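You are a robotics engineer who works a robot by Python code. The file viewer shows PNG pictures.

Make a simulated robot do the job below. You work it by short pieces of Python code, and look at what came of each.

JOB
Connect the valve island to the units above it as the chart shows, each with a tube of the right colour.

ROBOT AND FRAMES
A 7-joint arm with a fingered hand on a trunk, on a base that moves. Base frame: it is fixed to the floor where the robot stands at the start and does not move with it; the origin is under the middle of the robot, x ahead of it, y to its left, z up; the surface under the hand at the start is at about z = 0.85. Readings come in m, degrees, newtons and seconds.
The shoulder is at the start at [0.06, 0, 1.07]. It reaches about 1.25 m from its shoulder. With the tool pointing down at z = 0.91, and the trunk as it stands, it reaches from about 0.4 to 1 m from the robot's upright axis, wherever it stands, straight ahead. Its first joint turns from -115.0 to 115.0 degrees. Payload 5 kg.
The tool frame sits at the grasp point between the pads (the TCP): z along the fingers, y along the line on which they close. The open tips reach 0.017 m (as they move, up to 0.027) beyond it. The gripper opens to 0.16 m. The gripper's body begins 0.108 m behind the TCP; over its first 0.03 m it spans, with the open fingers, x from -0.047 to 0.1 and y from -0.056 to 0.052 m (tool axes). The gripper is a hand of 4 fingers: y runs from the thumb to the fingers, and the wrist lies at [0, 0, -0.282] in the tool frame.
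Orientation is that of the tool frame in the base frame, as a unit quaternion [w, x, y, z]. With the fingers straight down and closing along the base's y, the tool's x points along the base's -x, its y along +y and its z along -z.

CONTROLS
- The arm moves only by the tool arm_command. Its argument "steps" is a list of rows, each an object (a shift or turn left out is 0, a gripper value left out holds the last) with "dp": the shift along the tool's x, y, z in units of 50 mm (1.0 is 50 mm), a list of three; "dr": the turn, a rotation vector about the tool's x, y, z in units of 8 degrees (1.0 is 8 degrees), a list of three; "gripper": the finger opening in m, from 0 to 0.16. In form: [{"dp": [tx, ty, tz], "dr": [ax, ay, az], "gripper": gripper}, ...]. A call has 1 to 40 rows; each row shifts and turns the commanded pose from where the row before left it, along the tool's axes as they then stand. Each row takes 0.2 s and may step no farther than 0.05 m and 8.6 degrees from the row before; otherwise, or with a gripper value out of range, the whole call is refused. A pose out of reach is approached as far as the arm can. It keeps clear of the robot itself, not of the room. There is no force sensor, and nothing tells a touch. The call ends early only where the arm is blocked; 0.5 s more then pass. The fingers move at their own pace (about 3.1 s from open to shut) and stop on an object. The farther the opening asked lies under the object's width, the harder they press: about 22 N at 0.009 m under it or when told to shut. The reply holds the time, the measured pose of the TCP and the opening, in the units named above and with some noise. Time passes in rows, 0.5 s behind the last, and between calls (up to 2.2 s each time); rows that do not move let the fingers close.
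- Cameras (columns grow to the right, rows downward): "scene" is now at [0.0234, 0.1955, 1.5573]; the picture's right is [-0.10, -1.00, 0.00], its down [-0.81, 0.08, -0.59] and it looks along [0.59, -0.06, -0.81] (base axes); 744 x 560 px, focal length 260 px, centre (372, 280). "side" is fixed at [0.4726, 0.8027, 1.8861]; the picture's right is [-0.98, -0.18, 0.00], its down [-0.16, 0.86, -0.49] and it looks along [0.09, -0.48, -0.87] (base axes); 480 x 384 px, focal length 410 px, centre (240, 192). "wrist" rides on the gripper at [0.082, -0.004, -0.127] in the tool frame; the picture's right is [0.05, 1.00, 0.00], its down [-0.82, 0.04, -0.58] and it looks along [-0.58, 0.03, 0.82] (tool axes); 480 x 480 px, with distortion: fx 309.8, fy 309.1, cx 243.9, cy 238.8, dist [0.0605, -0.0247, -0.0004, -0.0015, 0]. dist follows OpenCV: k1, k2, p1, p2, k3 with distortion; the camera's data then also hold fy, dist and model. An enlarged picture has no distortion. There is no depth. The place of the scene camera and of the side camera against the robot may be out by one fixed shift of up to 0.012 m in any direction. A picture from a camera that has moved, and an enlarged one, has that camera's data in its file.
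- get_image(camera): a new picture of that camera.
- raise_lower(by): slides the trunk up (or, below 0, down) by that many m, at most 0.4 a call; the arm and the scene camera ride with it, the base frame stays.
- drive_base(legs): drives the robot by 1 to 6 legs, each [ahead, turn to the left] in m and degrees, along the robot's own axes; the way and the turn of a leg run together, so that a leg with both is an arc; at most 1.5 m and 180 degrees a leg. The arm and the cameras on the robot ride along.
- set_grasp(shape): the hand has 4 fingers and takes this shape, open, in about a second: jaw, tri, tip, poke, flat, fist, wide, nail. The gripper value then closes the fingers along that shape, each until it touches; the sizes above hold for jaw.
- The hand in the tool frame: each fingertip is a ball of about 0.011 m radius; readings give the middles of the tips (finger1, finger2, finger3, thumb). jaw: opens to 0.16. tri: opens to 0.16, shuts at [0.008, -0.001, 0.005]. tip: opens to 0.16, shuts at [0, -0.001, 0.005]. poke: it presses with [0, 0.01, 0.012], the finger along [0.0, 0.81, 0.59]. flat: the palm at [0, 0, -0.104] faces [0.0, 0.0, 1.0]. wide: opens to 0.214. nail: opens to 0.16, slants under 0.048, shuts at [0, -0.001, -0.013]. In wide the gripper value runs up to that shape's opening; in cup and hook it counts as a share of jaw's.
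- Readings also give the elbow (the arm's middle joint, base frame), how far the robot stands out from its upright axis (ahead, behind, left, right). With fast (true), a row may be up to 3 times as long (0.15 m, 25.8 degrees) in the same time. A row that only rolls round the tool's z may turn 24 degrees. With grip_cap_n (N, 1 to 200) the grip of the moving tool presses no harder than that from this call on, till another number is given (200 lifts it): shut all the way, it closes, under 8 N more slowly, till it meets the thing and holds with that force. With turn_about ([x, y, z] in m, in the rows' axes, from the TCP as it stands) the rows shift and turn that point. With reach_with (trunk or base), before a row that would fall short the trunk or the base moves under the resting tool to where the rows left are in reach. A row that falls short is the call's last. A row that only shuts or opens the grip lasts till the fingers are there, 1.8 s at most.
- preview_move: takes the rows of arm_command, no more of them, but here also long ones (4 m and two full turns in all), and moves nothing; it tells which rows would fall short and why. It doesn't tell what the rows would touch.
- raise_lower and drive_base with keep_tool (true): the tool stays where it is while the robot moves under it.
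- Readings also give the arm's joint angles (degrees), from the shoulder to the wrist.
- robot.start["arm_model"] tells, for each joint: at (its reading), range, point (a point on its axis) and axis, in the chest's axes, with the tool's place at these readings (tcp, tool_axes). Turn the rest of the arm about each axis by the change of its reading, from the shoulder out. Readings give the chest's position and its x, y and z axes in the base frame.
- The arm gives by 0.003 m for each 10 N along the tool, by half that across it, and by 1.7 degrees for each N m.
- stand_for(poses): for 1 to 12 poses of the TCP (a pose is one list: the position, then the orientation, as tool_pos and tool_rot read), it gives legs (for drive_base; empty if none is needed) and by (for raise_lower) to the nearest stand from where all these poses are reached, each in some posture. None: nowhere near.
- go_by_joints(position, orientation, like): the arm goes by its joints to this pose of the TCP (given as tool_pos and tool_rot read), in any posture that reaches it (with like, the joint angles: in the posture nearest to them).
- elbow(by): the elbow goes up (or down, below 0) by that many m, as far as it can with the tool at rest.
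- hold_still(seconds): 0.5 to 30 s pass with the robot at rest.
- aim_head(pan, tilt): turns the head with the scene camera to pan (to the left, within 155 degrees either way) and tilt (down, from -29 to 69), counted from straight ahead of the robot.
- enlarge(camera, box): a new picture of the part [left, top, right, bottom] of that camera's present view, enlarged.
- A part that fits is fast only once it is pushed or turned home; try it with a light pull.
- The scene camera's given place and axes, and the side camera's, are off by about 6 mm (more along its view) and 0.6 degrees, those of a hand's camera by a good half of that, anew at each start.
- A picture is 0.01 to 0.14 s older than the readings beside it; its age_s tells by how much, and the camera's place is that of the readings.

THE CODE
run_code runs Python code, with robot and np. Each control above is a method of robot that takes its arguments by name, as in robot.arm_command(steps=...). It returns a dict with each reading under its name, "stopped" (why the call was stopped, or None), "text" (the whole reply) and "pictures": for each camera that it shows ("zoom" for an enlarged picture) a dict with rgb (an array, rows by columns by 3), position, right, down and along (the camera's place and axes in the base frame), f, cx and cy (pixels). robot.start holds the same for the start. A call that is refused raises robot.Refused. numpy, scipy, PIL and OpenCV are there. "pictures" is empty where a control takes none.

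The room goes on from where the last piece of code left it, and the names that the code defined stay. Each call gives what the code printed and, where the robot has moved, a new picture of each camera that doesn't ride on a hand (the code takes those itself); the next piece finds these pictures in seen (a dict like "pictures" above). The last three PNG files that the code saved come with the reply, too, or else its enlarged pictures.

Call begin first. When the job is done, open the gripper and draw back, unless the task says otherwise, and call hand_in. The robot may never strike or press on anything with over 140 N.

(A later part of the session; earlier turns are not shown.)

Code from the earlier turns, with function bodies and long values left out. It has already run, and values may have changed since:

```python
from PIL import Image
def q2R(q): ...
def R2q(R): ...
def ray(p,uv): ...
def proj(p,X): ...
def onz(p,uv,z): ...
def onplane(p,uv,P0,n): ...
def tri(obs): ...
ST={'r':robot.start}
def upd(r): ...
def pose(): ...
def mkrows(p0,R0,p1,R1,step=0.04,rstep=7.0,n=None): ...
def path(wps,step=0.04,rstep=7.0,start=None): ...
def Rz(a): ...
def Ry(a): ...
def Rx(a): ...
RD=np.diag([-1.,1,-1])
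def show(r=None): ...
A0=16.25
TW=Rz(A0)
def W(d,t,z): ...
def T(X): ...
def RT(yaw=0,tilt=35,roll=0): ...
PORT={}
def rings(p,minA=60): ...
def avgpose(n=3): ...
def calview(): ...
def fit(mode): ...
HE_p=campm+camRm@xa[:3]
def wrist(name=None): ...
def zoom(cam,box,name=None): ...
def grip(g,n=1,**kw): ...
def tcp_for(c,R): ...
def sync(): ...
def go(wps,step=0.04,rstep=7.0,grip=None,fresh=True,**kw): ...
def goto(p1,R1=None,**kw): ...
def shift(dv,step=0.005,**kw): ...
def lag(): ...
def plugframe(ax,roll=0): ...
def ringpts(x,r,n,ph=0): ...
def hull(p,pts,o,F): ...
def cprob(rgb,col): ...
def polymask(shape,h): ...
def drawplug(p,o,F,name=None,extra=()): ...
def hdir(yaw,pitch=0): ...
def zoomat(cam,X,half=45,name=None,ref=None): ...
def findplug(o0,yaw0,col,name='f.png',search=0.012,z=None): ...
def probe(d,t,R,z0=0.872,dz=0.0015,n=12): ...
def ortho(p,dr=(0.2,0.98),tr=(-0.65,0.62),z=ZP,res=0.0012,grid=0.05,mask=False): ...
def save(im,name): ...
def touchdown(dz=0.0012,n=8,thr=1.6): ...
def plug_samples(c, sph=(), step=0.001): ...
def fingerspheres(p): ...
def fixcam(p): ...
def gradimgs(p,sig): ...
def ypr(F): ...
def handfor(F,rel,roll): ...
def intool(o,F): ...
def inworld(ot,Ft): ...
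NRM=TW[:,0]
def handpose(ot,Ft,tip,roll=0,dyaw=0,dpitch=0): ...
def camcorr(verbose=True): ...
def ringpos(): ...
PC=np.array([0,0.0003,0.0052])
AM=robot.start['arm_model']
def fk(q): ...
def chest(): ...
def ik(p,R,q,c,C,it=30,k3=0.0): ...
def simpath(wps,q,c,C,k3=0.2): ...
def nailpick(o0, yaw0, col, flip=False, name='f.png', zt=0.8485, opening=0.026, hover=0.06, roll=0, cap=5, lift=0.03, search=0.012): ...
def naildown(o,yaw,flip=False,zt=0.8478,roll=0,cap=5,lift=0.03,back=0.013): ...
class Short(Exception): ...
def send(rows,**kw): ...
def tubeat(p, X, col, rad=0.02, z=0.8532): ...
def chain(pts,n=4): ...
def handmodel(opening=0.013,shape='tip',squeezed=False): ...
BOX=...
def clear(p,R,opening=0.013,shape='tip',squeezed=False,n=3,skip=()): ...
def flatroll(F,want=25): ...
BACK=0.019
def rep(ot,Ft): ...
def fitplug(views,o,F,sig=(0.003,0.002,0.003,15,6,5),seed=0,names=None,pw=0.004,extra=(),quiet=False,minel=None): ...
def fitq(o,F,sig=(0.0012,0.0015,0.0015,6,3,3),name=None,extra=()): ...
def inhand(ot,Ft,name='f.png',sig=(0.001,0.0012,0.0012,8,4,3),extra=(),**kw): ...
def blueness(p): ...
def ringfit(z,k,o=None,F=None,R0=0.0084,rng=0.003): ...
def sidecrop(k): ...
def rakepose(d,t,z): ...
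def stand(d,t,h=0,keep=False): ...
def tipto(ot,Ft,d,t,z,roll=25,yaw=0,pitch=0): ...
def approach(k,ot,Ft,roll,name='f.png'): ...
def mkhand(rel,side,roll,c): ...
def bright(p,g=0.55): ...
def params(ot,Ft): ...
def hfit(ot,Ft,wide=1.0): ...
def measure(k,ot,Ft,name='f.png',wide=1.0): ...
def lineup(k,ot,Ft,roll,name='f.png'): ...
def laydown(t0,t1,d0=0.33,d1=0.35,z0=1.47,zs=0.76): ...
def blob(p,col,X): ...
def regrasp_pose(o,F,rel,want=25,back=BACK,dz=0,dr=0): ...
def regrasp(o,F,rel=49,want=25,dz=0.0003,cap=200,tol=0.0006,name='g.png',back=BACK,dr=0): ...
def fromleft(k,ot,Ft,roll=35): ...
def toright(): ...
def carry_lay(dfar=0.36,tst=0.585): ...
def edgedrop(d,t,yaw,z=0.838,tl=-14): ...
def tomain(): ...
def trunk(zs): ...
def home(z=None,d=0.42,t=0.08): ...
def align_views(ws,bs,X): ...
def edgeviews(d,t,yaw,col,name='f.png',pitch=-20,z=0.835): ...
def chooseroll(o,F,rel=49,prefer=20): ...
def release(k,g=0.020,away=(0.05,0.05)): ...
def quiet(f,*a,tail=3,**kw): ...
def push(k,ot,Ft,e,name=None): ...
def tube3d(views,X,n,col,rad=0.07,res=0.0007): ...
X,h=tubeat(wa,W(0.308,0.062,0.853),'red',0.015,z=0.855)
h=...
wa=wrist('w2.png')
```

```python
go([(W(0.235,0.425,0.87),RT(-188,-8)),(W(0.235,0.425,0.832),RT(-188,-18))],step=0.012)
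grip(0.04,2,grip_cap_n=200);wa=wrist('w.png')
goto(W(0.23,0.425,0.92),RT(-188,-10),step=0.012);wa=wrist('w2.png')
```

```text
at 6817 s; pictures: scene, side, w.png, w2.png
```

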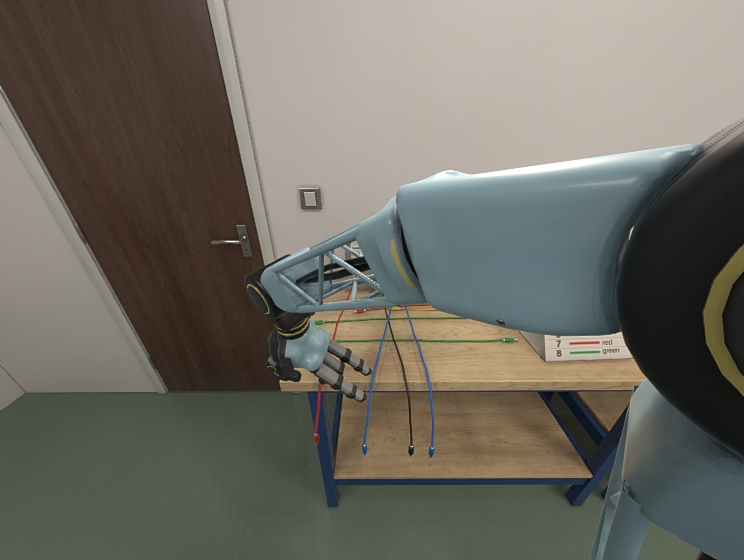

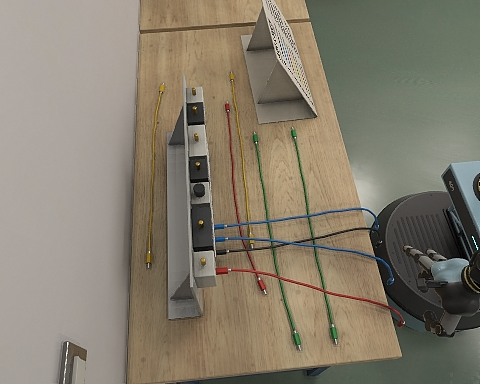

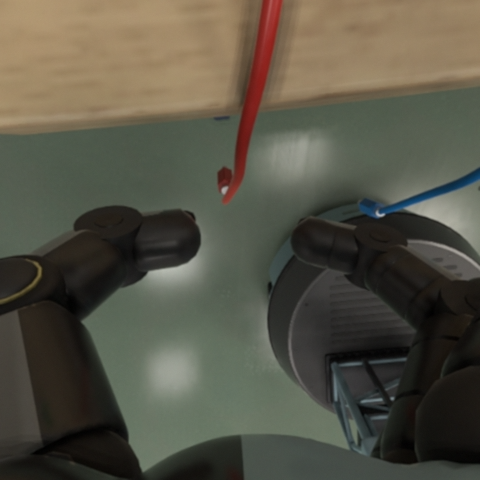

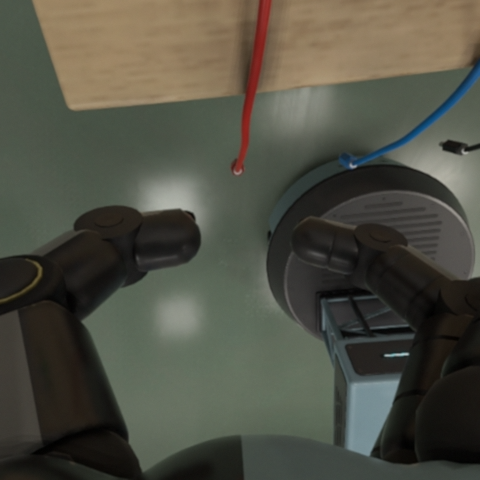

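```python
Xr,e=tri([(wa,(237,168)),(seen['scene'],(316,439))]);print(T(Xr),e)
for a,b in (((345,160),(365,450)),((453,147),(411,450))): print(tri([(wa,a),(seen['scene'],b)])[0]@TW)
go([(W(0.27,0.42,1.02),RT(-150,0)),(W(0.30,0.35,1.05),RT(-60,0)),(W(0.30,0.30,1.05),RT(0,10))])
upd(robot.set_grasp(shape='tip'));grip(0.06,1)
stand(-0.36,0.08,0)
def viewpose(X,az,elev,dist):
    R=RT(az,55-elev);cp=X-hdir(az,-elev)*dist;return cp-R@HE_p,R
def hangviews(X,col,azs=(-25,30),elev=40,dist=0.225,name='f.png',pitch=-88,half=42):
    ws=[];bs=[]
    for az in azs:
        p,R=viewpose(X,az,elev,dist);c=clear(p,R,0.06,n=1);assert c[0][0]>8,c
        if not ws: goto(p+W(-0.02,0,0.12),R,grip=0.06)
        goto(p,R,step=0.03);upd(robot.hold_still(seconds=0.5));w_=zoomat('wrist',X,half);ws.append(w_);bs.append(blob(w_,col,X))
    show();save(np.hstack([w_['rgb'] for w_ in ws]),name)
    return ws,bs
def hangfit(ws,bs,name='f.png'):
    X,e=tri(list(zip(ws,bs)));print('blob',T(X),np.round(e,4));ws=align_views(ws,bs,X);best=None
    for rl in (0,20,40):
        F0=plugframe(hdir(180,-85))@Rx(rl);o,F=fitplug(ws,X+F0[:,0]*0.013,F0,sig=(0.002,0.002,0.002,12,10,10),pw=0.002,quiet=True)
        if best is None or ST['score']>best[0]: best=(ST['score'],o,F)
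    s,o,F=best;save(np.hstack([drawplug(bright(w_,0.65),o,F) for w_ in ws]),name);print('hang fit',T(o),'axis',T(F[:,0]),'%.2f'%s);return o,F
ws,bs=hangviews(Xr,'red');o,F=hangfit(ws,bs)
```

```text
[0.213  0.4346 0.7163] [0.000829959520649463, 0.0008299595206494671]
[0.2026 0.3063 0.6861]
[0.2037 0.1838 0.686 ]
[[-0.12, 0.0]]
stand [-0.3591  0.0791  0.8787] 0.5 None tool [0.1813 0.2987 1.0489]
clock 6838.0; tool_pos [0.0364, 0.4375, 0.7593]; tool_rot [0.12, -0.388, 0.912, 0.051]; opening 0.0598; joint angles [0.9, 17.5, 42.2, 126.2, -30.1, 28.8, -55.9]; elbow [-0.1434, 0.0707, 1.347]; chest position [-0.3664, -0.0244, 0.8787]; 
blob [0.2174 0.4326 0.7163] [0.0003 0.0003]
hang fit [0.2178 0.4324 0.7065] axis [ 0.0103  0.0024 -0.9999] 0.41
at 6839 s; pictures: scene, side, f.png
```

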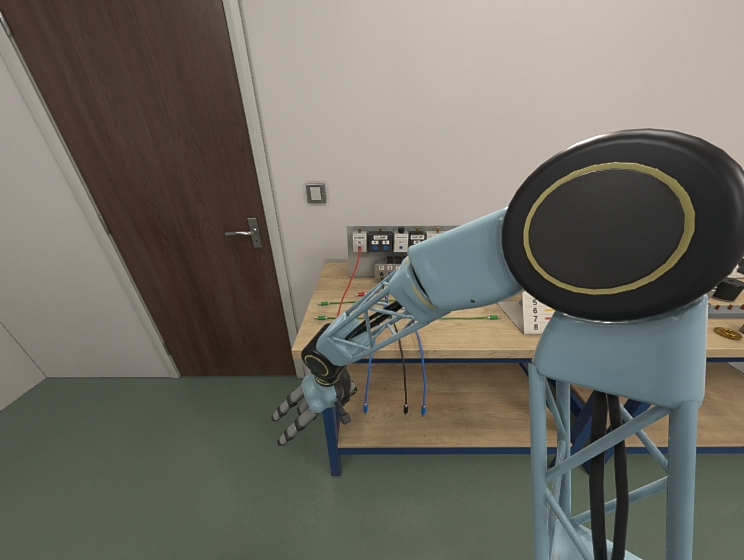

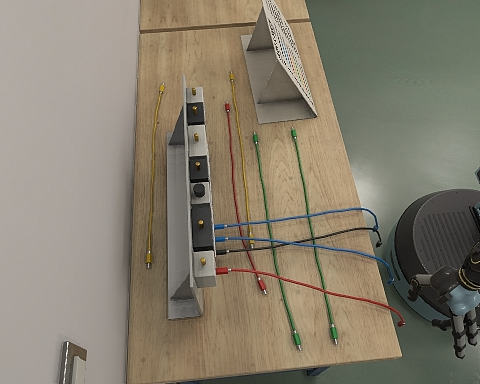

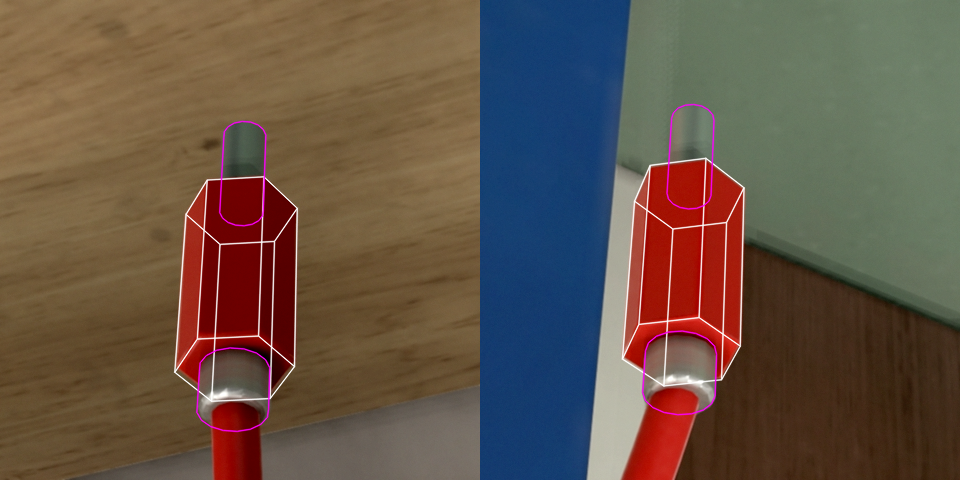

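```python
BOX['under']=(.315,.935,-1.5,.48,0,.81)
def grasp_j(o,F,j,rel=49,back=BACK,dz=0.0003,dr=0):
    B=F@Rx(30+60*j+dr);R=B@Ry(-rel)@RD;up=B[:,2]
    return o-F[:,0]*back+up*dz-R@PC,R,up
def leanaz(up): u=T(up);return np.degrees(np.arctan2(u[1],u[0]))%360
for j in range(6):
    p,R,up=grasp_j(o,F,j);az=leanaz(up)
    yaw=az-360 if az>100 else az
    ys=np.linspace(0,yaw,5)[1:]
    wps=[(p+W(-0.03,0,0.15),RT(y,-41*(i+1)/4)) for i,y in enumerate(ys)]+[(p,R)]
    sp=simpath(wps,ST['r']['joint angles'],*chest(),k3=0.1)
    print(j,'lean az %.0f'%az,clear(p,R,0.026,n=2),sp[-1],[m for _,m,_ in sp])
```

```text
0 lean az 133 [(51.9, 'thumb', 'table'), (65.6, 'thumb', 'under')] (array([-54.,  33.,  -4., 109., -49.,  57., 223.]), 57, np.float64(0.0)) [32, 40, 26, 36, 57]
1 lean az 73 [(-15.1, 'palm', 'table'), (0.5, 'thumb', 'table')] (array([ -40.,   46.,    4.,   82.,  -22.,   89., -111.]), 89, np.float64(0.0)) [44, 79, 91, 99, 89]
2 lean az 13 [(-43.8, 'palm', 'table'), (-30.6, 'wrist', 'table')] (array([-27.,  48.,   3.,  77.,   9.,  93., -75.]), 93, np.float64(0.0)) [40, 77, 88, 99, 93]
3 lean az 313 [(-43.8, 'palm', 'table'), (-31.2, 'wrist', 'table')] (array([-17.,  37.,   2., 101.,  39.,  67., -48.]), 67, np.float64(0.0)) [37, 72, 76, 78, 67]
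4 lean az 253 [(-34.3, 'idleR', 'under'), (-21.5, 'idleF', 'under')] (array([-18.,  22.,   3., 129.,  89.,  30., -44.]), 30, np.float64(0.0)) [34, 64, 54, 36, 30]
5 lean az 193 [(48.1, 'idleR', 'table'), (49.4, 'idleR', 'under')] (array([ -45.,   20.,   -3.,  134., -120.,   21.,  235.]), 19, np.float64(0.0)) [33, 52, 26, 14, 19]
at 6839 s; pictures: none, as the robot has not moved
```

```python
def regrasp_j(o,F,j,rel=49,dz=0.0003,cap=200,tol=0.0006,name='g.png',back=BACK,dr=0,pre=None):
    p,R,up=grasp_j(o,F,j,rel,back,dz,dr);c=clear(p,R,0.026);print(c)
    assert c[0][0]>1.5
    go((pre or [])+[(p-R[:,2]*0.035+up*0.045,R)],grip=0.028,grip_cap_n=200);goto(p-R[:,2]*0.006+up*0.012,R,step=0.012);goto(p,R,step=0.005);show()
    for i in range(6):
        o,F=fitq(o,F,sig=(0.0012,0.002,0.002,6,2.5,2.5) if i==0 else (0.001,0.0012,0.0012,3,1.5,1.5),name=name);tp,tR=pose();e=o-F[:,0]*back+up*dz-(tp+tR@PC);ea,ey,eu=e@F[:,0],e@tR[:,1],e@up
        print('  centre err axial %.1f side %.1f up %.1f'%(ea*1e3,ey*1e3,eu*1e3),np.round(params(*intool(o,F))[:3],1),'lag',lag()[0].round(1),'fit %.2f'%ST['score'])
        if abs(eu)<tol and abs(ey)<0.001 and abs(ea)<0.0015: break
        shift(e*0.85)
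    assert abs(eu)<0.0015 and ST['score']>0.4
    return o,F
def closeon(o,F,name='g.png',cap=200):
    pa=params(*intool(o,F))
    r=grip(0.0,1,grip_cap_n=cap);print('closed',r['opening'])
    rl=30+60*np.round((pa[2]-30)/60)-3
    ot,Ft=mkhand(pa[0],-2,rl,(pa[3][0],0,pa[3][2]-0.7));ST['anchor']=params(ot,Ft)
    ot,Ft,z,o,F=hfit(ot,Ft,1.8);ST['anchor']=params(ot,Ft);rep(ot,Ft);print('fit %.2f'%ST['score'])
    save(np.hstack([np.array(Image.open(name))[:,:480],drawplug(bright(z,0.65),o,F)]),name)
    return ot,Ft
p,R,up=grasp_j(o,F,0)
pre=[(W(0.13,0.42,0.90),RT(45,0)),(W(0.15,0.48,0.88),RT(100,-20))]
print(simpath(pre+[(p,R)],ST['r']['joint angles'],*chest(),k3=0))
o,F=regrasp_j(o,F,0,pre=pre)
ot,Ft=closeon(o,F)
```

```text
[(array([ 11.,  15.,  57., 109., -14.,  63., -83.]), 46, np.float64(0.0)), (array([  -7.,   34.,   59.,   96.,  -39.,   86., -114.]), 67, np.float64(0.0)), (array([ -15.,   43.,   48.,  109.,  -72.,   80., -122.]), 80, np.float64(0.0))]
[(51.9, 'thumb', 'table'), (65.6, 'thumb', 'under'), (74.0, 'palm', 'table')]
clock 6845.7; tool_pos [0.0849, 0.4776, 0.7279]; tool_rot [0.087, 0.903, -0.248, 0.34]; opening 0.0291; joint angles [-15.1, 42.8, 48.3, 109.5, -72.3, 80.1, -122.2]; elbow [-0.0197, 0.2068, 1.2247]; chest position [-0.3664, -0.0244, 0.8787]; 
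  centre err axial -1.2 side 0.8 up -0.5 [ 48.8   0.8 -30.1] lag [-0.1 -0.5 -1.5] fit 0.64
closed 0.0105
in hand t=6849 op 0.0105: rel 48.1 side -2.4 roll -35 pinch at [-18.    1.9  -0.4] tip [-21.4  -2.9  28.5]
fit 0.59
at 6849 s; pictures: scene, side, g.png
```

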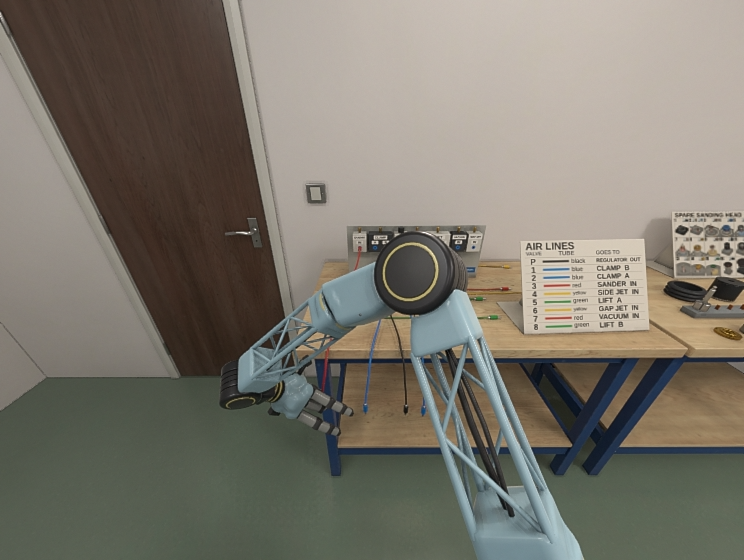

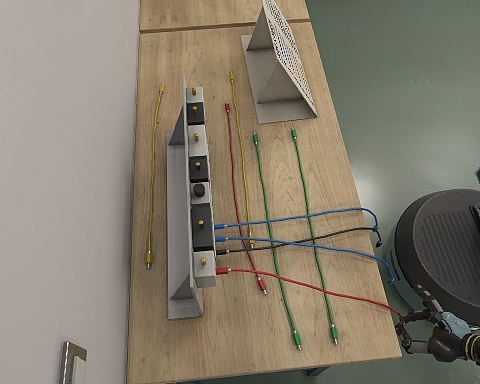

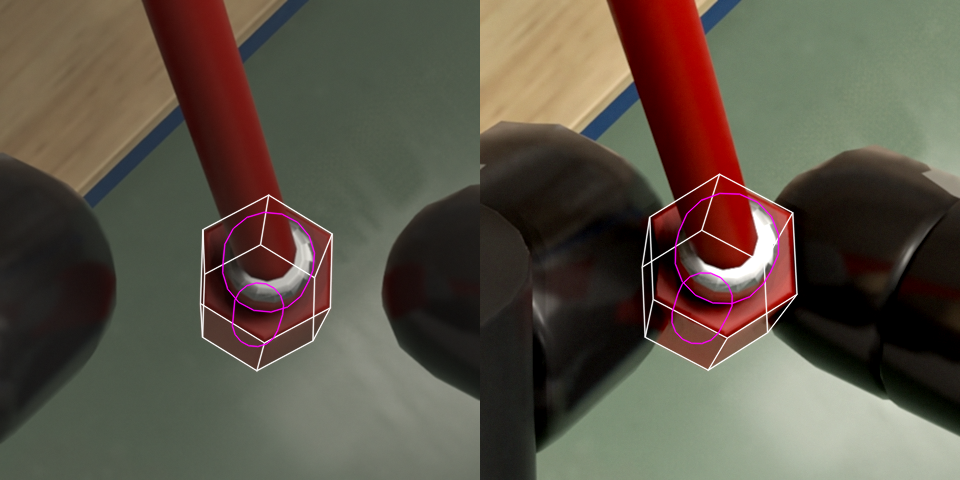

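```python
p,R=pose();t=T(PORT['3'])[1]
wps=[(p+W(0,0,0.2),R),(W(0.30,0.44,1.02),RT(110,0)),tipto(ot,Ft,0.44,0.40,1.09,15,65,-10),tipto(ot,Ft,0.58,0.22,1.09,25,25,-3),tipto(ot,Ft,0.65,t-0.06,1.04,30,5),tipto(ot,Ft,0.66,t-0.06,0.93,35,0),tipto(ot,Ft,0.675,t-0.012,0.905,35,0)]
for s in simpath(wps,ST['r']['joint angles'],*chest(),k3=0): print(s)
print(min(clear(p,R,squeezed=True,n=1) for p,R in wps))
go(wps[:4],step=0.03,rstep=6);show();wa=wrist('w.png')
```

```text
(array([  -9.,   29.,   56.,  102.,  -61.,   88., -140.]), 82, np.float64(0.0))
(array([   7.,   35.,   63.,   74.,  -31.,   88., -147.]), 86, np.float64(0.0))
(array([  29.,   38.,   67.,   71.,   -1.,   67., -123.]), 67, np.float64(0.0))
(array([  40.,   34.,   59.,   77.,    6.,   44., -104.]), 44, np.float64(0.0))
(array([ 43.,  37.,  53.,  80.,   7.,  29., -98.]), 29, np.float64(0.0))
(array([ 44.,  43.,  53.,  88.,   9.,  14., -99.]), 14, np.float64(0.0))
(array([ 38.,  44.,  50.,  87.,   9.,  11., -97.]), 11, np.float64(0.0))
[(32.6, 'thumb', 'table')]
clock 6858.2; tool_pos [0.4696, 0.3517, 1.0956]; tool_rot [0.28, -0.248, 0.869, 0.323]; opening 0.0102; joint angles [26.7, 27.5, 35.4, 76.3, 27.3, 47.0, -117.6]; elbow [-0.0456, -0.0258, 1.306]; chest position [-0.3664, -0.0245, 0.8783];
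at 6859 s; pictures: scene, side, w.png
```

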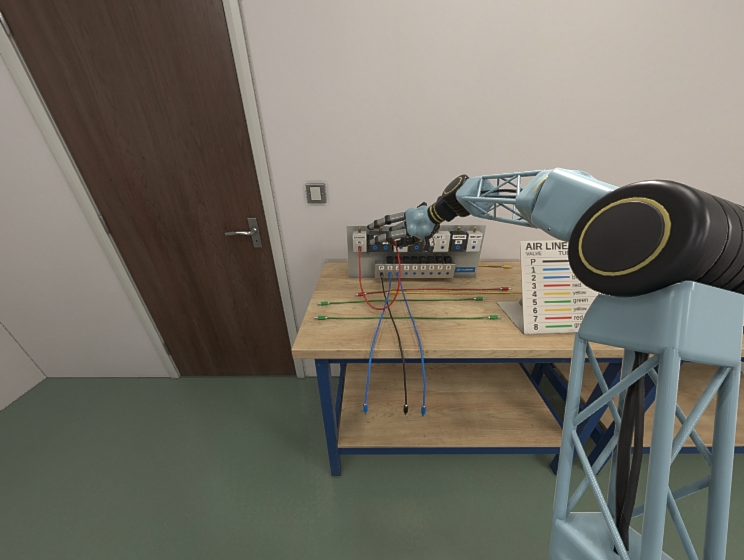

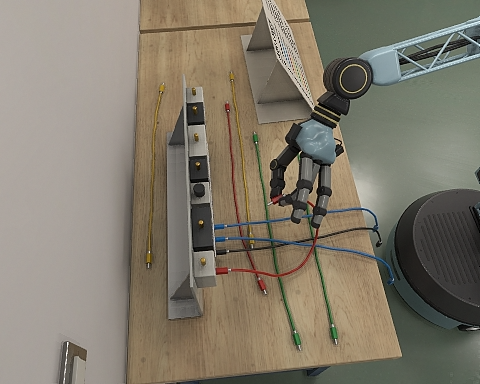

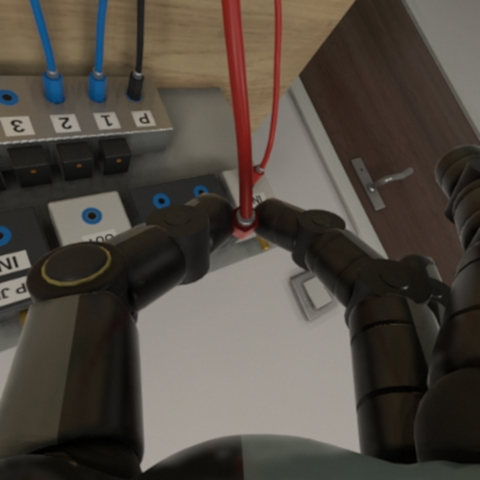

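```python
upd(robot.elbow(by=0.05));sync()
ot,Ft,_,_,_=hfit(ot,Ft,1.5);rep(ot,Ft)
wps=[tipto(ot,Ft,0.65,t-0.06,1.04,30,5),tipto(ot,Ft,0.66,t-0.06,0.93,35,0),tipto(ot,Ft,0.675,t-0.012,0.905,35,0)]
for s in simpath(wps,ST['r']['joint angles'],*chest(),k3=0): print(s)
go(wps,step=0.025,rstep=5);show()
ot,Ft,e=quiet(lineup,'3',ot,Ft,35,tail=2)
if np.hypot(e[1],e[2])<0.0009 and ST['ringok'] and ST['score']>0.5:
    ot,Ft,ok=quiet(push,'3',ot,Ft,e,tail=5)
    if ok:
        release('3');goto(W(0.52,0.0,1.06),RT(0,35,10));zoomat('side',PORT['3']-NRM*0.02,32,'z1.png')
```

```text
in hand t=6860 op 0.0102: rel 47.6 side -2.5 roll -35 pinch at [-18.2   1.9  -0.2] tip [-21.6  -2.9  28.6]
(array([  24.,   29.,   21.,   79.,   42.,   35., -121.]), 35, np.float64(0.0))
(array([  30.,   36.,   29.,   88.,   54.,   22., -133.]), 22, np.float64(0.0))
(array([  26.,   38.,   30.,   87.,   55.,   17., -133.]), 17, np.float64(0.0))
clock 6864.4; tool_pos [0.5801, 0.2983, 0.9092]; tool_rot [0.346, -0.021, 0.876, 0.334]; opening 0.0102; joint angles [23.7, 37.1, 26.4, 87.1, 58.8, 18.6, -135.5]; elbow [0.0228, -0.0283, 1.2545]; chest position [-0.3669, -0.0241, 0.8807]; 
 tip [-3.7 -0.2  0.6] yp [-0.1 -1.1] ring [-0.7  0.1] 26 0.64 lag [-1.6 -1.9  0.3] fit 0.68 rel 47.7 side -2.8 up -0.3
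 tip [-3.6  0.   0.5] yp [-0.2 -1.1] ring [-0.8  0.1] 26 0.63 lag [-1.6 -1.9  0.7] fit 0.68 rel 47.7 side -2.8 up -0.3
 tip [10.3 -0.1  0.4] yp [-0.6  0.1] ring [ 0.3 -0.6] 24 0.65 lag [-4.2 -0.2 -0. ] fit 0.65 rel 46.3 side -2.7 up -0.3
 tip [12.1 -0.1  0.4] yp [-0.4  0.1] ring [-0.4  0.2] 19 0.61 lag [-4.2 -0.9  0.7] fit 0.65 rel 46.4 side -2.5 up -0.3
 tip [13.8 -0.1  0.3] yp [-0.7 -0.1] ring [-0.3 -0.8] 20 0.58 lag [-4.6 -0.5 -0.2] fit 0.65 rel 46.5 side -2.7 up -0.3
 tip [14.  -0.1  0.3] yp [-0.3 -0. ] ring [ 0.4 -1.6] 19 0.56 lag [-6.3  0.1 -1. ] fit 0.64 rel 46.5 side -2.4 up -0.2
seated
pull lag 1.2 came back 0.6
at 6880 s; pictures: scene, side, f.png, z1.png
```

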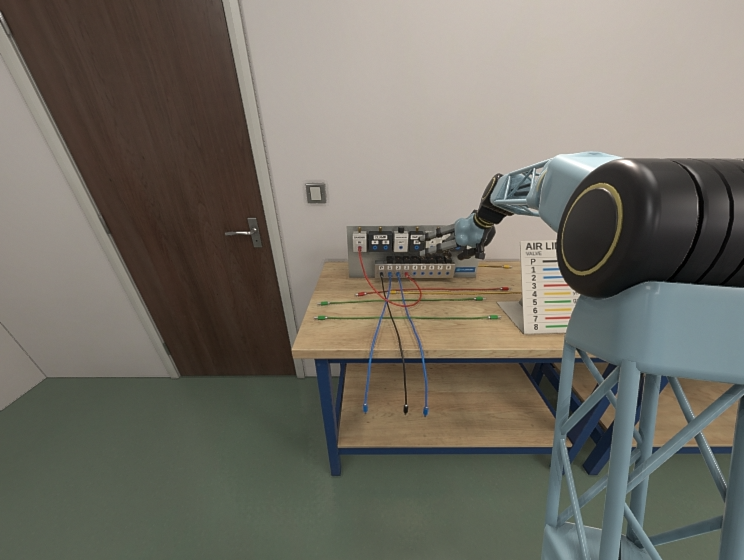

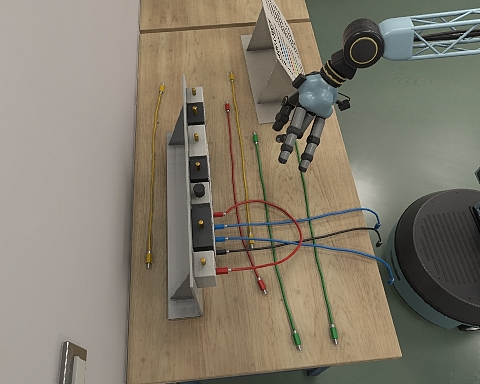

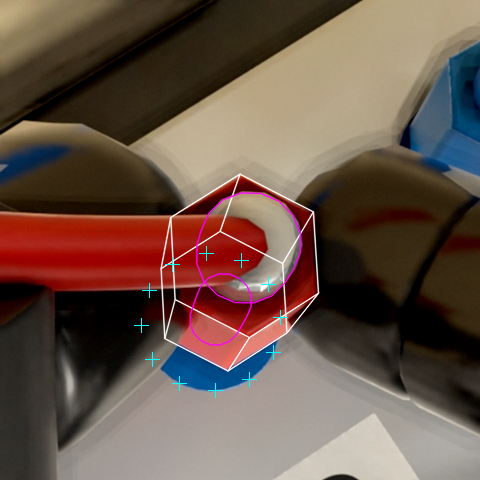

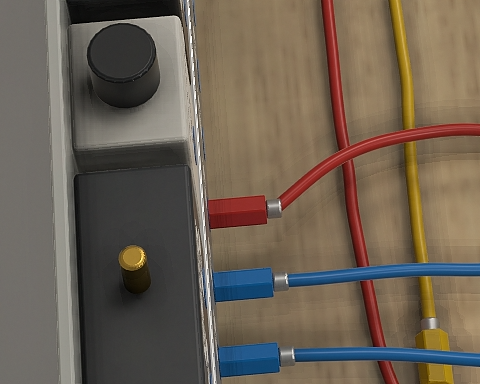

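```python
def solve(p,R,c,C,q0s=None):
    out=[]
    for j5 in (-120,-60,0,60,120):
        for j7 in (-120,0,120):
            q,e=ik(p,R,[0,20,0,100,j5,50,j7],c,C,it=40,k3=0.3)
            q=(q+180)%360-180
            if e<1e-3 and q[5]>0 and not any(np.abs(q-o_).max()<5 for o_ in out): out.append(q)
        if out: break
    return out
X=W(0.205,0.125,0.692)
for lean in (160,180,200):
    R=RT(lean,-41);p=X-R@PC
    for bd,bt,zs,h in [(-0.5,0.125,0.66,0),(-0.55,0.125,0.68,0),(-0.45,0.45,0.72,-30),(-0.45,-0.2,0.72,30),(-0.36,0.55,0.8,-45),(-0.36,-0.3,0.8,45)]:
        print(lean,(bd,bt,zs,h),[q.round(0) for q in solve(p,R,W(bd,bt,zs),TW@Rz(h))][:1])
```

```text
160 (-0.5, 0.125, 0.66, 0) [array([ -8.,   4.,   0., 123., -51.,  23., 161.])]
160 (-0.55, 0.125, 0.68, 0) [array([ -7.,  11.,   0., 118., -53.,  22., 162.])]
160 (-0.45, 0.45, 0.72, -30) [array([ -2.,  10.,  -0., 125.,  53.,   7.,  31.])]
160 (-0.45, -0.2, 0.72, 30) [array([ -10.,   17.,    0.,  115.,  -59.,   42., -166.])]
160 (-0.36, 0.55, 0.8, -45) [array([ -2.,  16.,   1., 130., 109.,  15., -37.])]
160 (-0.36, -0.3, 0.8, 45) [array([  -7.,   24.,    0.,  117.,  -63.,   45., -149.])]
180 (-0.5, 0.125, 0.66, 0) [array([  0.,   3.,   0., 125.,  -0.,  11.,  90.])]
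180 (-0.55, 0.125, 0.68, 0) [array([ -3.,   9.,  -3., 120.,   3.,  10.,  87.])]
180 (-0.45, 0.45, 0.72, -30) [array([  6.,  12.,   0., 122.,  66.,  24.,  -2.])]
180 (-0.45, -0.2, 0.72, 30) [array([  -5.,   12.,    0.,  122.,  -66.,   25., -178.])]
180 (-0.36, 0.55, 0.8, -45) [array([  4.,  19.,   0., 125.,  80.,  30., -29.])]
180 (-0.36, -0.3, 0.8, 45) [array([  -4.,   19.,    0.,  125.,  -80.,   30., -151.])]
200 (-0.5, 0.125, 0.66, 0) [array([  8.,   4.,   0., 123.,  51.,  23.,  20.])]
200 (-0.55, 0.125, 0.68, 0) [array([  7.,  11.,  -0., 118.,  53.,  22.,  18.])]
200 (-0.45, 0.45, 0.72, -30) [array([ 10.,  17.,   0., 115.,  59.,  42., -14.])]
200 (-0.45, -0.2, 0.72, 30) [array([  2.,  10.,   0., 125., -53.,   7., 149.])]
200 (-0.36, 0.55, 0.8, -45) [array([  7.,  24.,   0., 117.,  63.,  45., -31.])]
200 (-0.36, -0.3, 0.8, 45) [array([   2.,   16.,   -0.,  130., -109.,   16., -143.])]
at 6880 s; pictures: none, as the robot has not moved
```

```python
import inspect
names=[n for n,v in list(globals().items()) if inspect.isfunction(v)]
print(names)
r=robot.get_image(camera='scene'); 
from PIL import Image
Image.fromarray(r['pictures']['scene']['rgb']).save('sc.png')
r=robot.get_image(camera='side'); 
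Image.fromarray(r['pictures']['side']['rgb']).resize((960,768),Image.LANCZOS).save('sd.png')
print(r['text'])
```

```text
['zoom', 'q2R', 'R2q', 'ray', 'proj', 'onz', 'onplane', 'tri', 'upd', 'pose', 'mkrows', 'send', 'path', 'goto', 'Rz', 'Ry', 'Rx', 'show', 'W', 'T', 'RT', 'wrist', 'rings', 'avgpose', 'calview', 'least_squares', 'fit', 'fixcam', 'grip', 'tcp_for', 'minimize', 'sync', 'go', 'shift', 'lag', 'plugframe', 'ringpts', 'hull', 'cprob', 'polymask', 'drawplug', 'hdir', 'zoomat', 'findplug', 'probe', 'ortho', 'save', 'touchdown', 'map_coordinates', 'plug_samples', 'fingerspheres', '_fix', 'gradimgs', 'fitplug', 'ypr', 'handfor', 'intool', 'inworld', 'rep', 'inhand', 'handpose', 'camcorr', 'ringpos', 'fk', 'chest', 'ik', 'simpath', 'nailpick', 'naildown', 'tubeat', 'chain', 'handmodel', 'clear', 'flatroll', 'regrasp_pose', 'fitq', 'regrasp', 'blueness', 'ringfit', 'measure', 'sidecrop', 'rakepose', 'edgedrop', 'stand', 'trunk', 'edgeviews', 'tipto', 'approach', 'mkhand', 'bright', 'params', 'hfit', 'lineup', 'push', 'release', 'laydown', 'blob', 'fromleft', 'toright', 'carry_lay', 'tomain', 'home', 'align_views', 'chooseroll', 'quiet', 'tube3d', 'viewpose', 'hangviews', 'hangfit', 'grasp_j', 'leanaz', 'regrasp_j', 'closeon', 'solve']
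zoom (cam, box, name=None)
q2R (q)
R2q (R)
ray (p, uv)
proj (p, X)
onz (p, uv, z)
onplane (p, uv, P0, n)
tri (obs)
upd (r)
pose ()
mkrows (p0, R0, p1, R1, step=0.04, rstep=7.0, n=None)
send (rows, **kw)
path (wps, step=0.04, rstep=7.0, start=None)
goto (p1, R1=None, **kw)
Rz (a)
Ry (a)
Rx (a)
show (r=None)
W (d, t, z)
T (X)
RT (yaw=0, tilt=35, roll=0)
wrist (name=None)
rings (p, minA=60)
avgpose (n=3)
calview ()
least_squares (fun, x0, jac='2-point', bounds=(-inf, inf), method='trf', ftol=1e-08, xtol=1e-08, gtol=1e-08, x_scale=None, loss='linear', f_scale=1.0, diff_step=None, tr_solver=None, tr_options=None, jac_sparsity=None, max_nfev=None, verbose=0, args=(), kwargs=None, callback=None, workers=None)
fit (mode)
fixcam (p)
grip (g, n=1, **kw)
tcp_for (c, R)
minimize (fun, x0, args=(), method=None, jac=None, hess=None, hessp=None, bounds=None, constraints=(), tol=None, callback=None, options=None)
sync ()
go (wps, step=0.04, rstep=7.0, grip=None, fresh=True, **kw)
shift (dv, step=0.005, **kw)
lag ()
plugframe (ax, roll=0)
ringpts (x, r, n, ph=0)
hull (p, pts, o, F)
cprob (rgb, col)
polymask (shape, h)
drawplug (p, o, F, name=None, extra=())
hdir (yaw, pitch=0)
zoomat (cam, X, half=45, name=None, ref=None)
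findplug (o0, yaw0, col, name='f.png', search=0.012, z=None)
probe (d, t, R, z0=0.872, dz=0.0015, n=12)
ortho (p, dr=(0.2, 0.98), tr=(-0.65, 0.62), z=0.8572, res=0.0012, grid=0.05, mask=False)
save (im, name)
touchdown (dz=0.0012, n=8, thr=1.6)
map_coordinates (input, coordinates, output=None, order=3, mode='constant', cval=0.0, prefilter=True)
plug_samples (c, sph=(), step=0.001)
fingerspheres (p)
_fix (p)
gradimgs (p, sig)
fitplug (views, o, F, sig=(0.003, 0.002, 0.003, 15, 6, 5), seed=0, names=None, pw=0.004, extra=(), quiet=False, minel=None)
ypr (F)
handfor (F, rel, roll)
intool (o, F)
inworld (ot, Ft)
rep (ot, Ft)
inhand (ot, Ft, name='f.png', sig=(0.001, 0.0012, 0.0012, 8, 4, 3), extra=(), **kw)
handpose (ot, Ft, tip, roll=0, dyaw=0, dpitch=0)
camcorr (verbose=True)
ringpos ()
fk (q)
chest ()
ik (p, R, q, c, C, it=30, k3=0.0)
simpath (wps, q, c, C, k3=0.2)
nailpick (o0, yaw0, col, flip=False, name='f.png', zt=0.8485, opening=0.026, hover=0.06, roll=0, cap=5, lift=0.03, search=0.012)
naildown (o, yaw, flip=False, zt=0.8478, roll=0, cap=5, lift=0.03, back=0.013)
tubeat (p, X, col, rad=0.02, z=0.8532)
chain (pts, n=4)
handmodel (opening=0.013, shape='tip', squeezed=False)
clear (p, R, opening=0.013, shape='tip', squeezed=False, n=3, skip=())
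flatroll (F, want=25)
regrasp_pose (o, F, rel, want=25, back=0.019, dz=0, dr=0)
fitq (o, F, sig=(0.0012, 0.0015, 0.0015, 6, 3, 3), name=None, extra=())
regrasp (o, F, rel=49, want=25, dz=0.0003, cap=200, tol=0.0006, name='g.png', back=0.019, dr=0)
blueness (p)
ringfit (z, k, o=None, F=None, R0=0.0084, rng=0.003)
measure (k, ot, Ft, name='f.png', wide=1.0)
sidecrop (k)
rakepose (d, t, z)
edgedrop (d, t, yaw, z=0.838, tl=-14)
stand (d, t, h=0, keep=False)
trunk (zs)
edgeviews (d, t, yaw, col, name='f.png', pitch=-20, z=0.835)
tipto (ot, Ft, d, t, z, roll=25, yaw=0, pitch=0)
approach (k, ot, Ft, roll, name='f.png')
mkhand (rel, side, roll, c)
bright (p, g=0.55)
params (ot, Ft)
hfit (ot, Ft, wide=1.0)
push (k, ot, Ft, e, name=None)
release (k, g=0.02, away=(0.05, 0.05))
laydown (t0, t1, d0=0.33, d1=0.35, z0=1.47, zs=0.76)
blob (p, col, X)
fromleft (k, ot, Ft, roll=35)
toright ()
carry_lay (dfar=0.36, tst=0.585)
tomain ()
home (z=None, d=0.42, t=0.08)
align_views (ws, bs, X)
chooseroll (o, F, rel=49, prefer=20)
quiet (f, *a, tail=3, **kw)
tube3d (views, X, n, col, rad=0.07, res=0.0007)
viewpose (X, az, elev, dist)
hangviews (X, col, azs=(-25, 30), elev=40, dist=0.225, name='f.png', pitch=-88, half=42)
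hangfit (ws, bs, name='f.png')
grasp_j (o, F, j, rel=49, back=0.019, dz=0.0003, dr=0)
leanaz (up)
regrasp_j (o, F, j, rel=49, dz=0.0003, cap=200, tol=0.0006, name='g.png', back=0.019, dr=0, pre=None)
closeon (o, F, name='g.png', cap=200)
solve (p, R, c, C, q0s=None)
taken
at 6880 s; pictures: sc.png, sd.png
```

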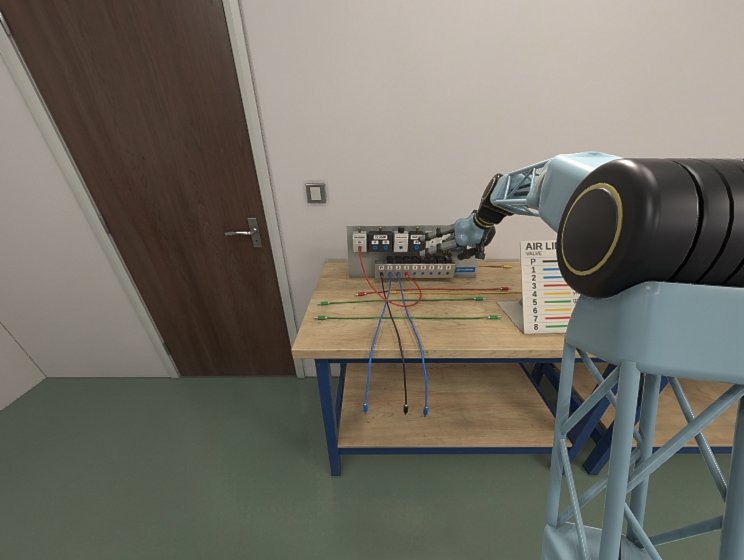

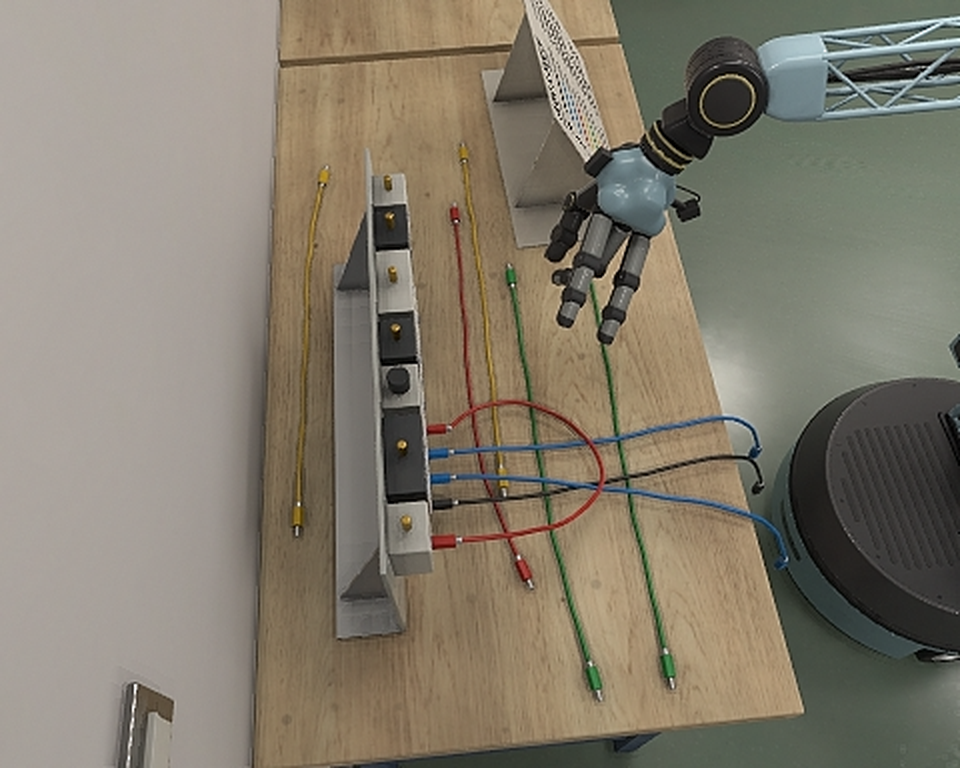

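```python
print([j.get('range') for j in AM['joints']] if 'joints' in AM else AM)
show();c0,C0=chest();print(T(c0))
def chest_at(d,t,zs,h):
    return W(d,t,zs),Rz(A0+h)
print(np.round(C0,3),np.round(Rz(A0),3))
ot_n,Ft_n=mkhand(49,-2,27,(-19,0,-0.4));rep(ot_n,Ft_n)
import time
t0=time.time()
def hangpath(X,L,k,roll=45):
    F=plugframe(hdir(L,-89.9));R=F@Ry(-49)@RD;up=F[:,2];p=X-R@PC;x=T(X);tk=T(PORT[k])[1]
    return [(p-R[:,2]*0.035+up*0.045,R),(p,R),(p+W(0,0,0.2),R),(W(0.27,x[1],1.02),RT(L,-10)),(W(0.33,(x[1]+tk)/2,1.08),RT(L*0.66,10)),(W(0.42,tk,1.12),RT(L*0.33,25,10)),tipto(ot_n,Ft_n,0.58,tk-0.02,1.08,35),tipto(ot_n,Ft_n,0.72,tk,1.015,roll)]
X=W(0.205,0.125,0.70)
for L in (160,-200,-180,-160):
  for (d,t,zs,h) in [(-0.36,0.55,0.8,-35),(-0.45,0.45,0.74,-25),(-0.3,0.65,0.8,-45),(-0.55,0.2,0.74,0),(-0.6,0.4,0.74,-15),(-0.36,-0.3,0.8,35)]:
    c,C=chest_at(d,t,zs,h);wp=hangpath(X,L,'CLAMPA')
    q=solve(*wp[-1],c,C)
    if not q: print(L,(d,t,zs,h),'no sol');continue
    s=simpath(wp[::-1],q[0],c,C,k3=0.2);Q=np.array([x[0] for x in s])
    print(L,(d,t,zs,h),'J1',Q[:,0].min(),Q[:,0].max(),'J4',Q[:,3].min(),Q[:,3].max(),'J5',Q[:,4].min(),Q[:,4].max(),'J6',min(x[1] for x in s),Q[:,5].max(),'J7',Q[:,6].min(),Q[:,6].max(),'err',max(x[2] for x in s))
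print(time.time()-t0)
```

```text
{'at': [-13.61, 21.89, 20.89, 77.15, -7.69, 82.34, -55.85], 'range': [[-112.0, 112.0], [-18.0, 155.0], [-147.0, 147.0], [2.0, 147.0], [-164.0, 164.0], [-115.0, 115.0], [-172.0, 172.0]], 'point': [[0.0599, -0.0002, -0.0999], [0.0599, -0.0002, 0.0001], [0.1142, 0.0129, 0.1391], [0.2735, 0.0673, 0.4483], [0.4024, 0.1478, 0.4711], [0.6594, 0.3221, 0.4294], [0.6594, 0.3222, 0.3594]], 'axis': [[0.0001, 0.0002, -1.0], [-0.2354, 0.9719, 0.0001], [0.3622, 0.0876, 0.928], [-0.5415, 0.8301, 0.133], [0.8202, 0.5564, -0.133], [-0.5613, 0.8276, 0.0005], [0.0, 0.0006, -1.0]], 'slides': [False, False, False, False, False, False, False], 'tcp': [0.6594, 0.3223, 0.1477], 'tool_axes': [[-1.0, -0.0001, 0.0], [-0.0001, 1.0, 0.0006], [0.0, 0.0006, -1.0]]}
clock 6880.0; tool_pos [0.4984, 0.1451, 1.0598]; tool_rot [0.286, -0.112, 0.943, 0.124]; opening 0.0199; joint angles [11.0, 19.4, 0.1, 82.1, 19.8, 46.4, -107.3]; elbow [-0.1024, 0.0165, 1.3358]; chest position [-0.3665, -0.0244, 0.8785]; 
[-0.3587  0.0791  0.8785]
[[ 0.958 -0.288  0.   ]
 [ 0.288  0.958  0.   ]
 [-0.    -0.     1.   ]] [[ 0.96 -0.28  0.  ]
 [ 0.28  0.96  0.  ]
 [ 0.    0.    1.  ]]
in hand t=6880 op 0.0199: rel 49.0 side -2.0 roll 27 pinch at [-19.   -0.   -0.4] tip [-21.8  -0.8  29.7]
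160 (-0.36, 0.55, 0.8, -35) J1 -9.0 14.0 J4 -43.0 137.0 J5 2.0 103.0 J6 14 123.0 J7 -393.0 -79.0 err 0.0137
160 (-0.45, 0.45, 0.74, -25) no sol
160 (-0.3, 0.65, 0.8, -45) J1 -12.0 16.0 J4 -42.0 131.0 J5 3.0 85.0 J6 21 122.0 J7 -384.0 -83.0 err 0.0133
160 (-0.55, 0.2, 0.74, 0) no sol
160 (-0.6, 0.4, 0.74, -15) no sol
160 (-0.36, -0.3, 0.8, 35) J1 -24.0 8.0 J4 14.0 118.0 J5 -61.0 14.0 J6 28 109.0 J7 -212.0 -42.0 err 0.0291
-200 (-0.36, 0.55, 0.8, -35) J1 -16.0 7.0 J4 -116.0 -18.0 J5 -20.0 51.0 J6 80 145.0 J7 -86.0 78.0 err 0.0
-200 (-0.45, 0.45, 0.74, -25) no sol
-200 (-0.3, 0.65, 0.8, -45) J1 -16.0 10.0 J4 -111.0 -18.0 J5 -19.0 55.0 J6 85 143.0 J7 -90.0 73.0 err 0.0001
-200 (-0.55, 0.2, 0.74, 0) no sol
-200 (-0.6, 0.4, 0.74, -15) no sol
-200 (-0.36, -0.3, 0.8, 35) J1 -20.0 8.0 J4 -97.0 61.0 J5 -51.0 9.0 J6 28 146.0 J7 -49.0 135.0 err 0.0927
-180 (-0.36, 0.55, 0.8, -35) J1 -15.0 13.0 J4 -109.0 -18.0 J5 -19.0 51.0 J6 80 145.0 J7 -86.0 66.0 err 0.0001
-180 (-0.45, 0.45, 0.74, -25) no sol
-180 (-0.3, 0.65, 0.8, -45) J1 -15.0 15.0 J4 -101.0 -18.0 J5 -17.0 55.0 J6 85 144.0 J7 -90.0 59.0 err 0.0001
-180 (-0.55, 0.2, 0.74, 0) no sol
-180 (-0.6, 0.4, 0.74, -15) no sol
-180 (-0.36, -0.3, 0.8, 35) J1 -17.0 8.0 J4 -109.0 61.0 J5 -39.0 9.0 J6 28 145.0 J7 -49.0 116.0 err 0.0797
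-160 (-0.36, 0.55, 0.8, -35) J1 -14.0 17.0 J4 -97.0 -18.0 J5 -15.0 51.0 J6 80 146.0 J7 -86.0 52.0 err 0.0001
-160 (-0.45, 0.45, 0.74, -25) no sol
-160 (-0.3, 0.65, 0.8, -45) J1 -14.0 17.0 J4 -89.0 -18.0 J5 -12.0 55.0 J6 85 145.0 J7 -90.0 44.0 err 0.0001
-160 (-0.55, 0.2, 0.74, 0) no sol
-160 (-0.6, 0.4, 0.74, -15) no sol
-160 (-0.36, -0.3, 0.8, 35) J1 -10.0 8.0 J4 -116.0 61.0 J5 -21.0 9.0 J6 28 145.0 J7 -49.0 100.0 err 0.064
2.5249416828155518
at 6880 s; pictures: none, as the robot has not moved
```

```python
ims=[]
for pan in (150,-150):
    r=upd(robot.aim_head(pan=pan,tilt=35));ims.append(r['pictures']['scene']['rgb'] if 'scene' in r['pictures'] else robot.get_image(camera='scene')['pictures']['scene']['rgb'])
save(np.hstack(ims),'f.png');upd(robot.aim_head(pan=0,tilt=28))
def hangpath(X,L,k,roll=45):
    F=plugframe(hdir(L,-89.9));R=F@Ry(-49)@RD;up=F[:,2];p=X-R@PC;x=T(X)
    return [(p-R[:,2]*0.035+up*0.045,R),(p,R),(p+W(0,0,0.15),RT(L,-20)),(W(0.24,x[1],0.98),RT(-180,10))]
for L in (-220,-200,-180,-160):
  for (d,t,zs,h) in [(-0.7,0.1,0.74,0),(-0.8,0.1,0.74,0),(-0.88,0.1,0.74,0)]:
    c,C=chest_at(d,t,zs,h);wp=hangpath(X,L,'CLAMPA')
    s=simpath(wp[::-1],np.array([0,35,0,80,0,80,92.]),c,C,k3=0.2);Q=np.array([x[0] for x in s])
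    print(L,(d,t,zs,h),'J1',Q[:,0].min(),Q[:,0].max(),'J4',Q[:,3].min(),Q[:,3].max(),'J5',Q[:,4].min(),Q[:,4].max(),'J6',min(x[1] for x in s),Q[:,5].max(),'J7',Q[:,6].min(),Q[:,6].max(),'err',max(x[2] for x in s))
print([k for k in ST['r'].keys()])
```

```text
-220 (-0.7, 0.1, 0.74, 0) J1 -20.0 -1.0 J4 11.0 96.0 J5 -49.0 0.0 J6 38 122.0 J7 92.0 179.0 err 0.1132
-220 (-0.8, 0.1, 0.74, 0) J1 -18.0 -1.0 J4 11.0 78.0 J5 -41.0 0.0 J6 43 120.0 J7 92.0 169.0 err 0.2013
-220 (-0.88, 0.1, 0.74, 0) J1 -11.0 -1.0 J4 -39.0 5.0 J5 -27.0 0.0 J6 86 122.0 J7 92.0 135.0 err 0.2717
-200 (-0.7, 0.1, 0.74, 0) J1 -20.0 -1.0 J4 11.0 106.0 J5 -44.0 0.0 J6 20 122.0 J7 92.0 157.0 err 0.1132
-200 (-0.8, 0.1, 0.74, 0) J1 -16.0 -1.0 J4 11.0 90.0 J5 -33.0 0.0 J6 26 120.0 J7 92.0 145.0 err 0.2013
-200 (-0.88, 0.1, 0.74, 0) J1 -7.0 -1.0 J4 -54.0 5.0 J5 -16.0 0.0 J6 85 122.0 J7 92.0 113.0 err 0.2717
-180 (-0.7, 0.1, 0.74, 0) J1 -5.0 -1.0 J4 11.0 110.0 J5 -4.0 0.0 J6 10 122.0 J7 92.0 97.0 err 0.1132
-180 (-0.8, 0.1, 0.74, 0) J1 -3.0 -1.0 J4 11.0 94.0 J5 -3.0 -0.0 J6 16 120.0 J7 92.0 95.0 err 0.2013
-180 (-0.88, 0.1, 0.74, 0) J1 -2.0 -1.0 J4 -58.0 5.0 J5 -1.0 -0.0 J6 84 122.0 J7 91.0 92.0 err 0.2717
-160 (-0.7, 0.1, 0.74, 0) J1 -1.0 16.0 J4 11.0 107.0 J5 0.0 40.0 J6 17 122.0 J7 30.0 92.0 err 0.1132
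-160 (-0.8, 0.1, 0.74, 0) J1 -1.0 12.0 J4 11.0 91.0 J5 0.0 29.0 J6 24 120.0 J7 41.0 92.0 err 0.2013
-160 (-0.88, 0.1, 0.74, 0) J1 -1.0 4.0 J4 -55.0 5.0 J5 0.0 14.0 J6 85 122.0 J7 70.0 92.0 err 0.2717
['stopped', 'text', 'clock', 'tool_pos', 'tool_rot', 'opening', 'shape', 'fingertips', 'joint angles', 'elbow', 'trunk travel left (down, up)', 'robot x, y, heading', 'stands out', 'chest position', 'chest axes', 'head pan, tilt', 'pictures']
at 6890 s; pictures: scene, side, f.png
```

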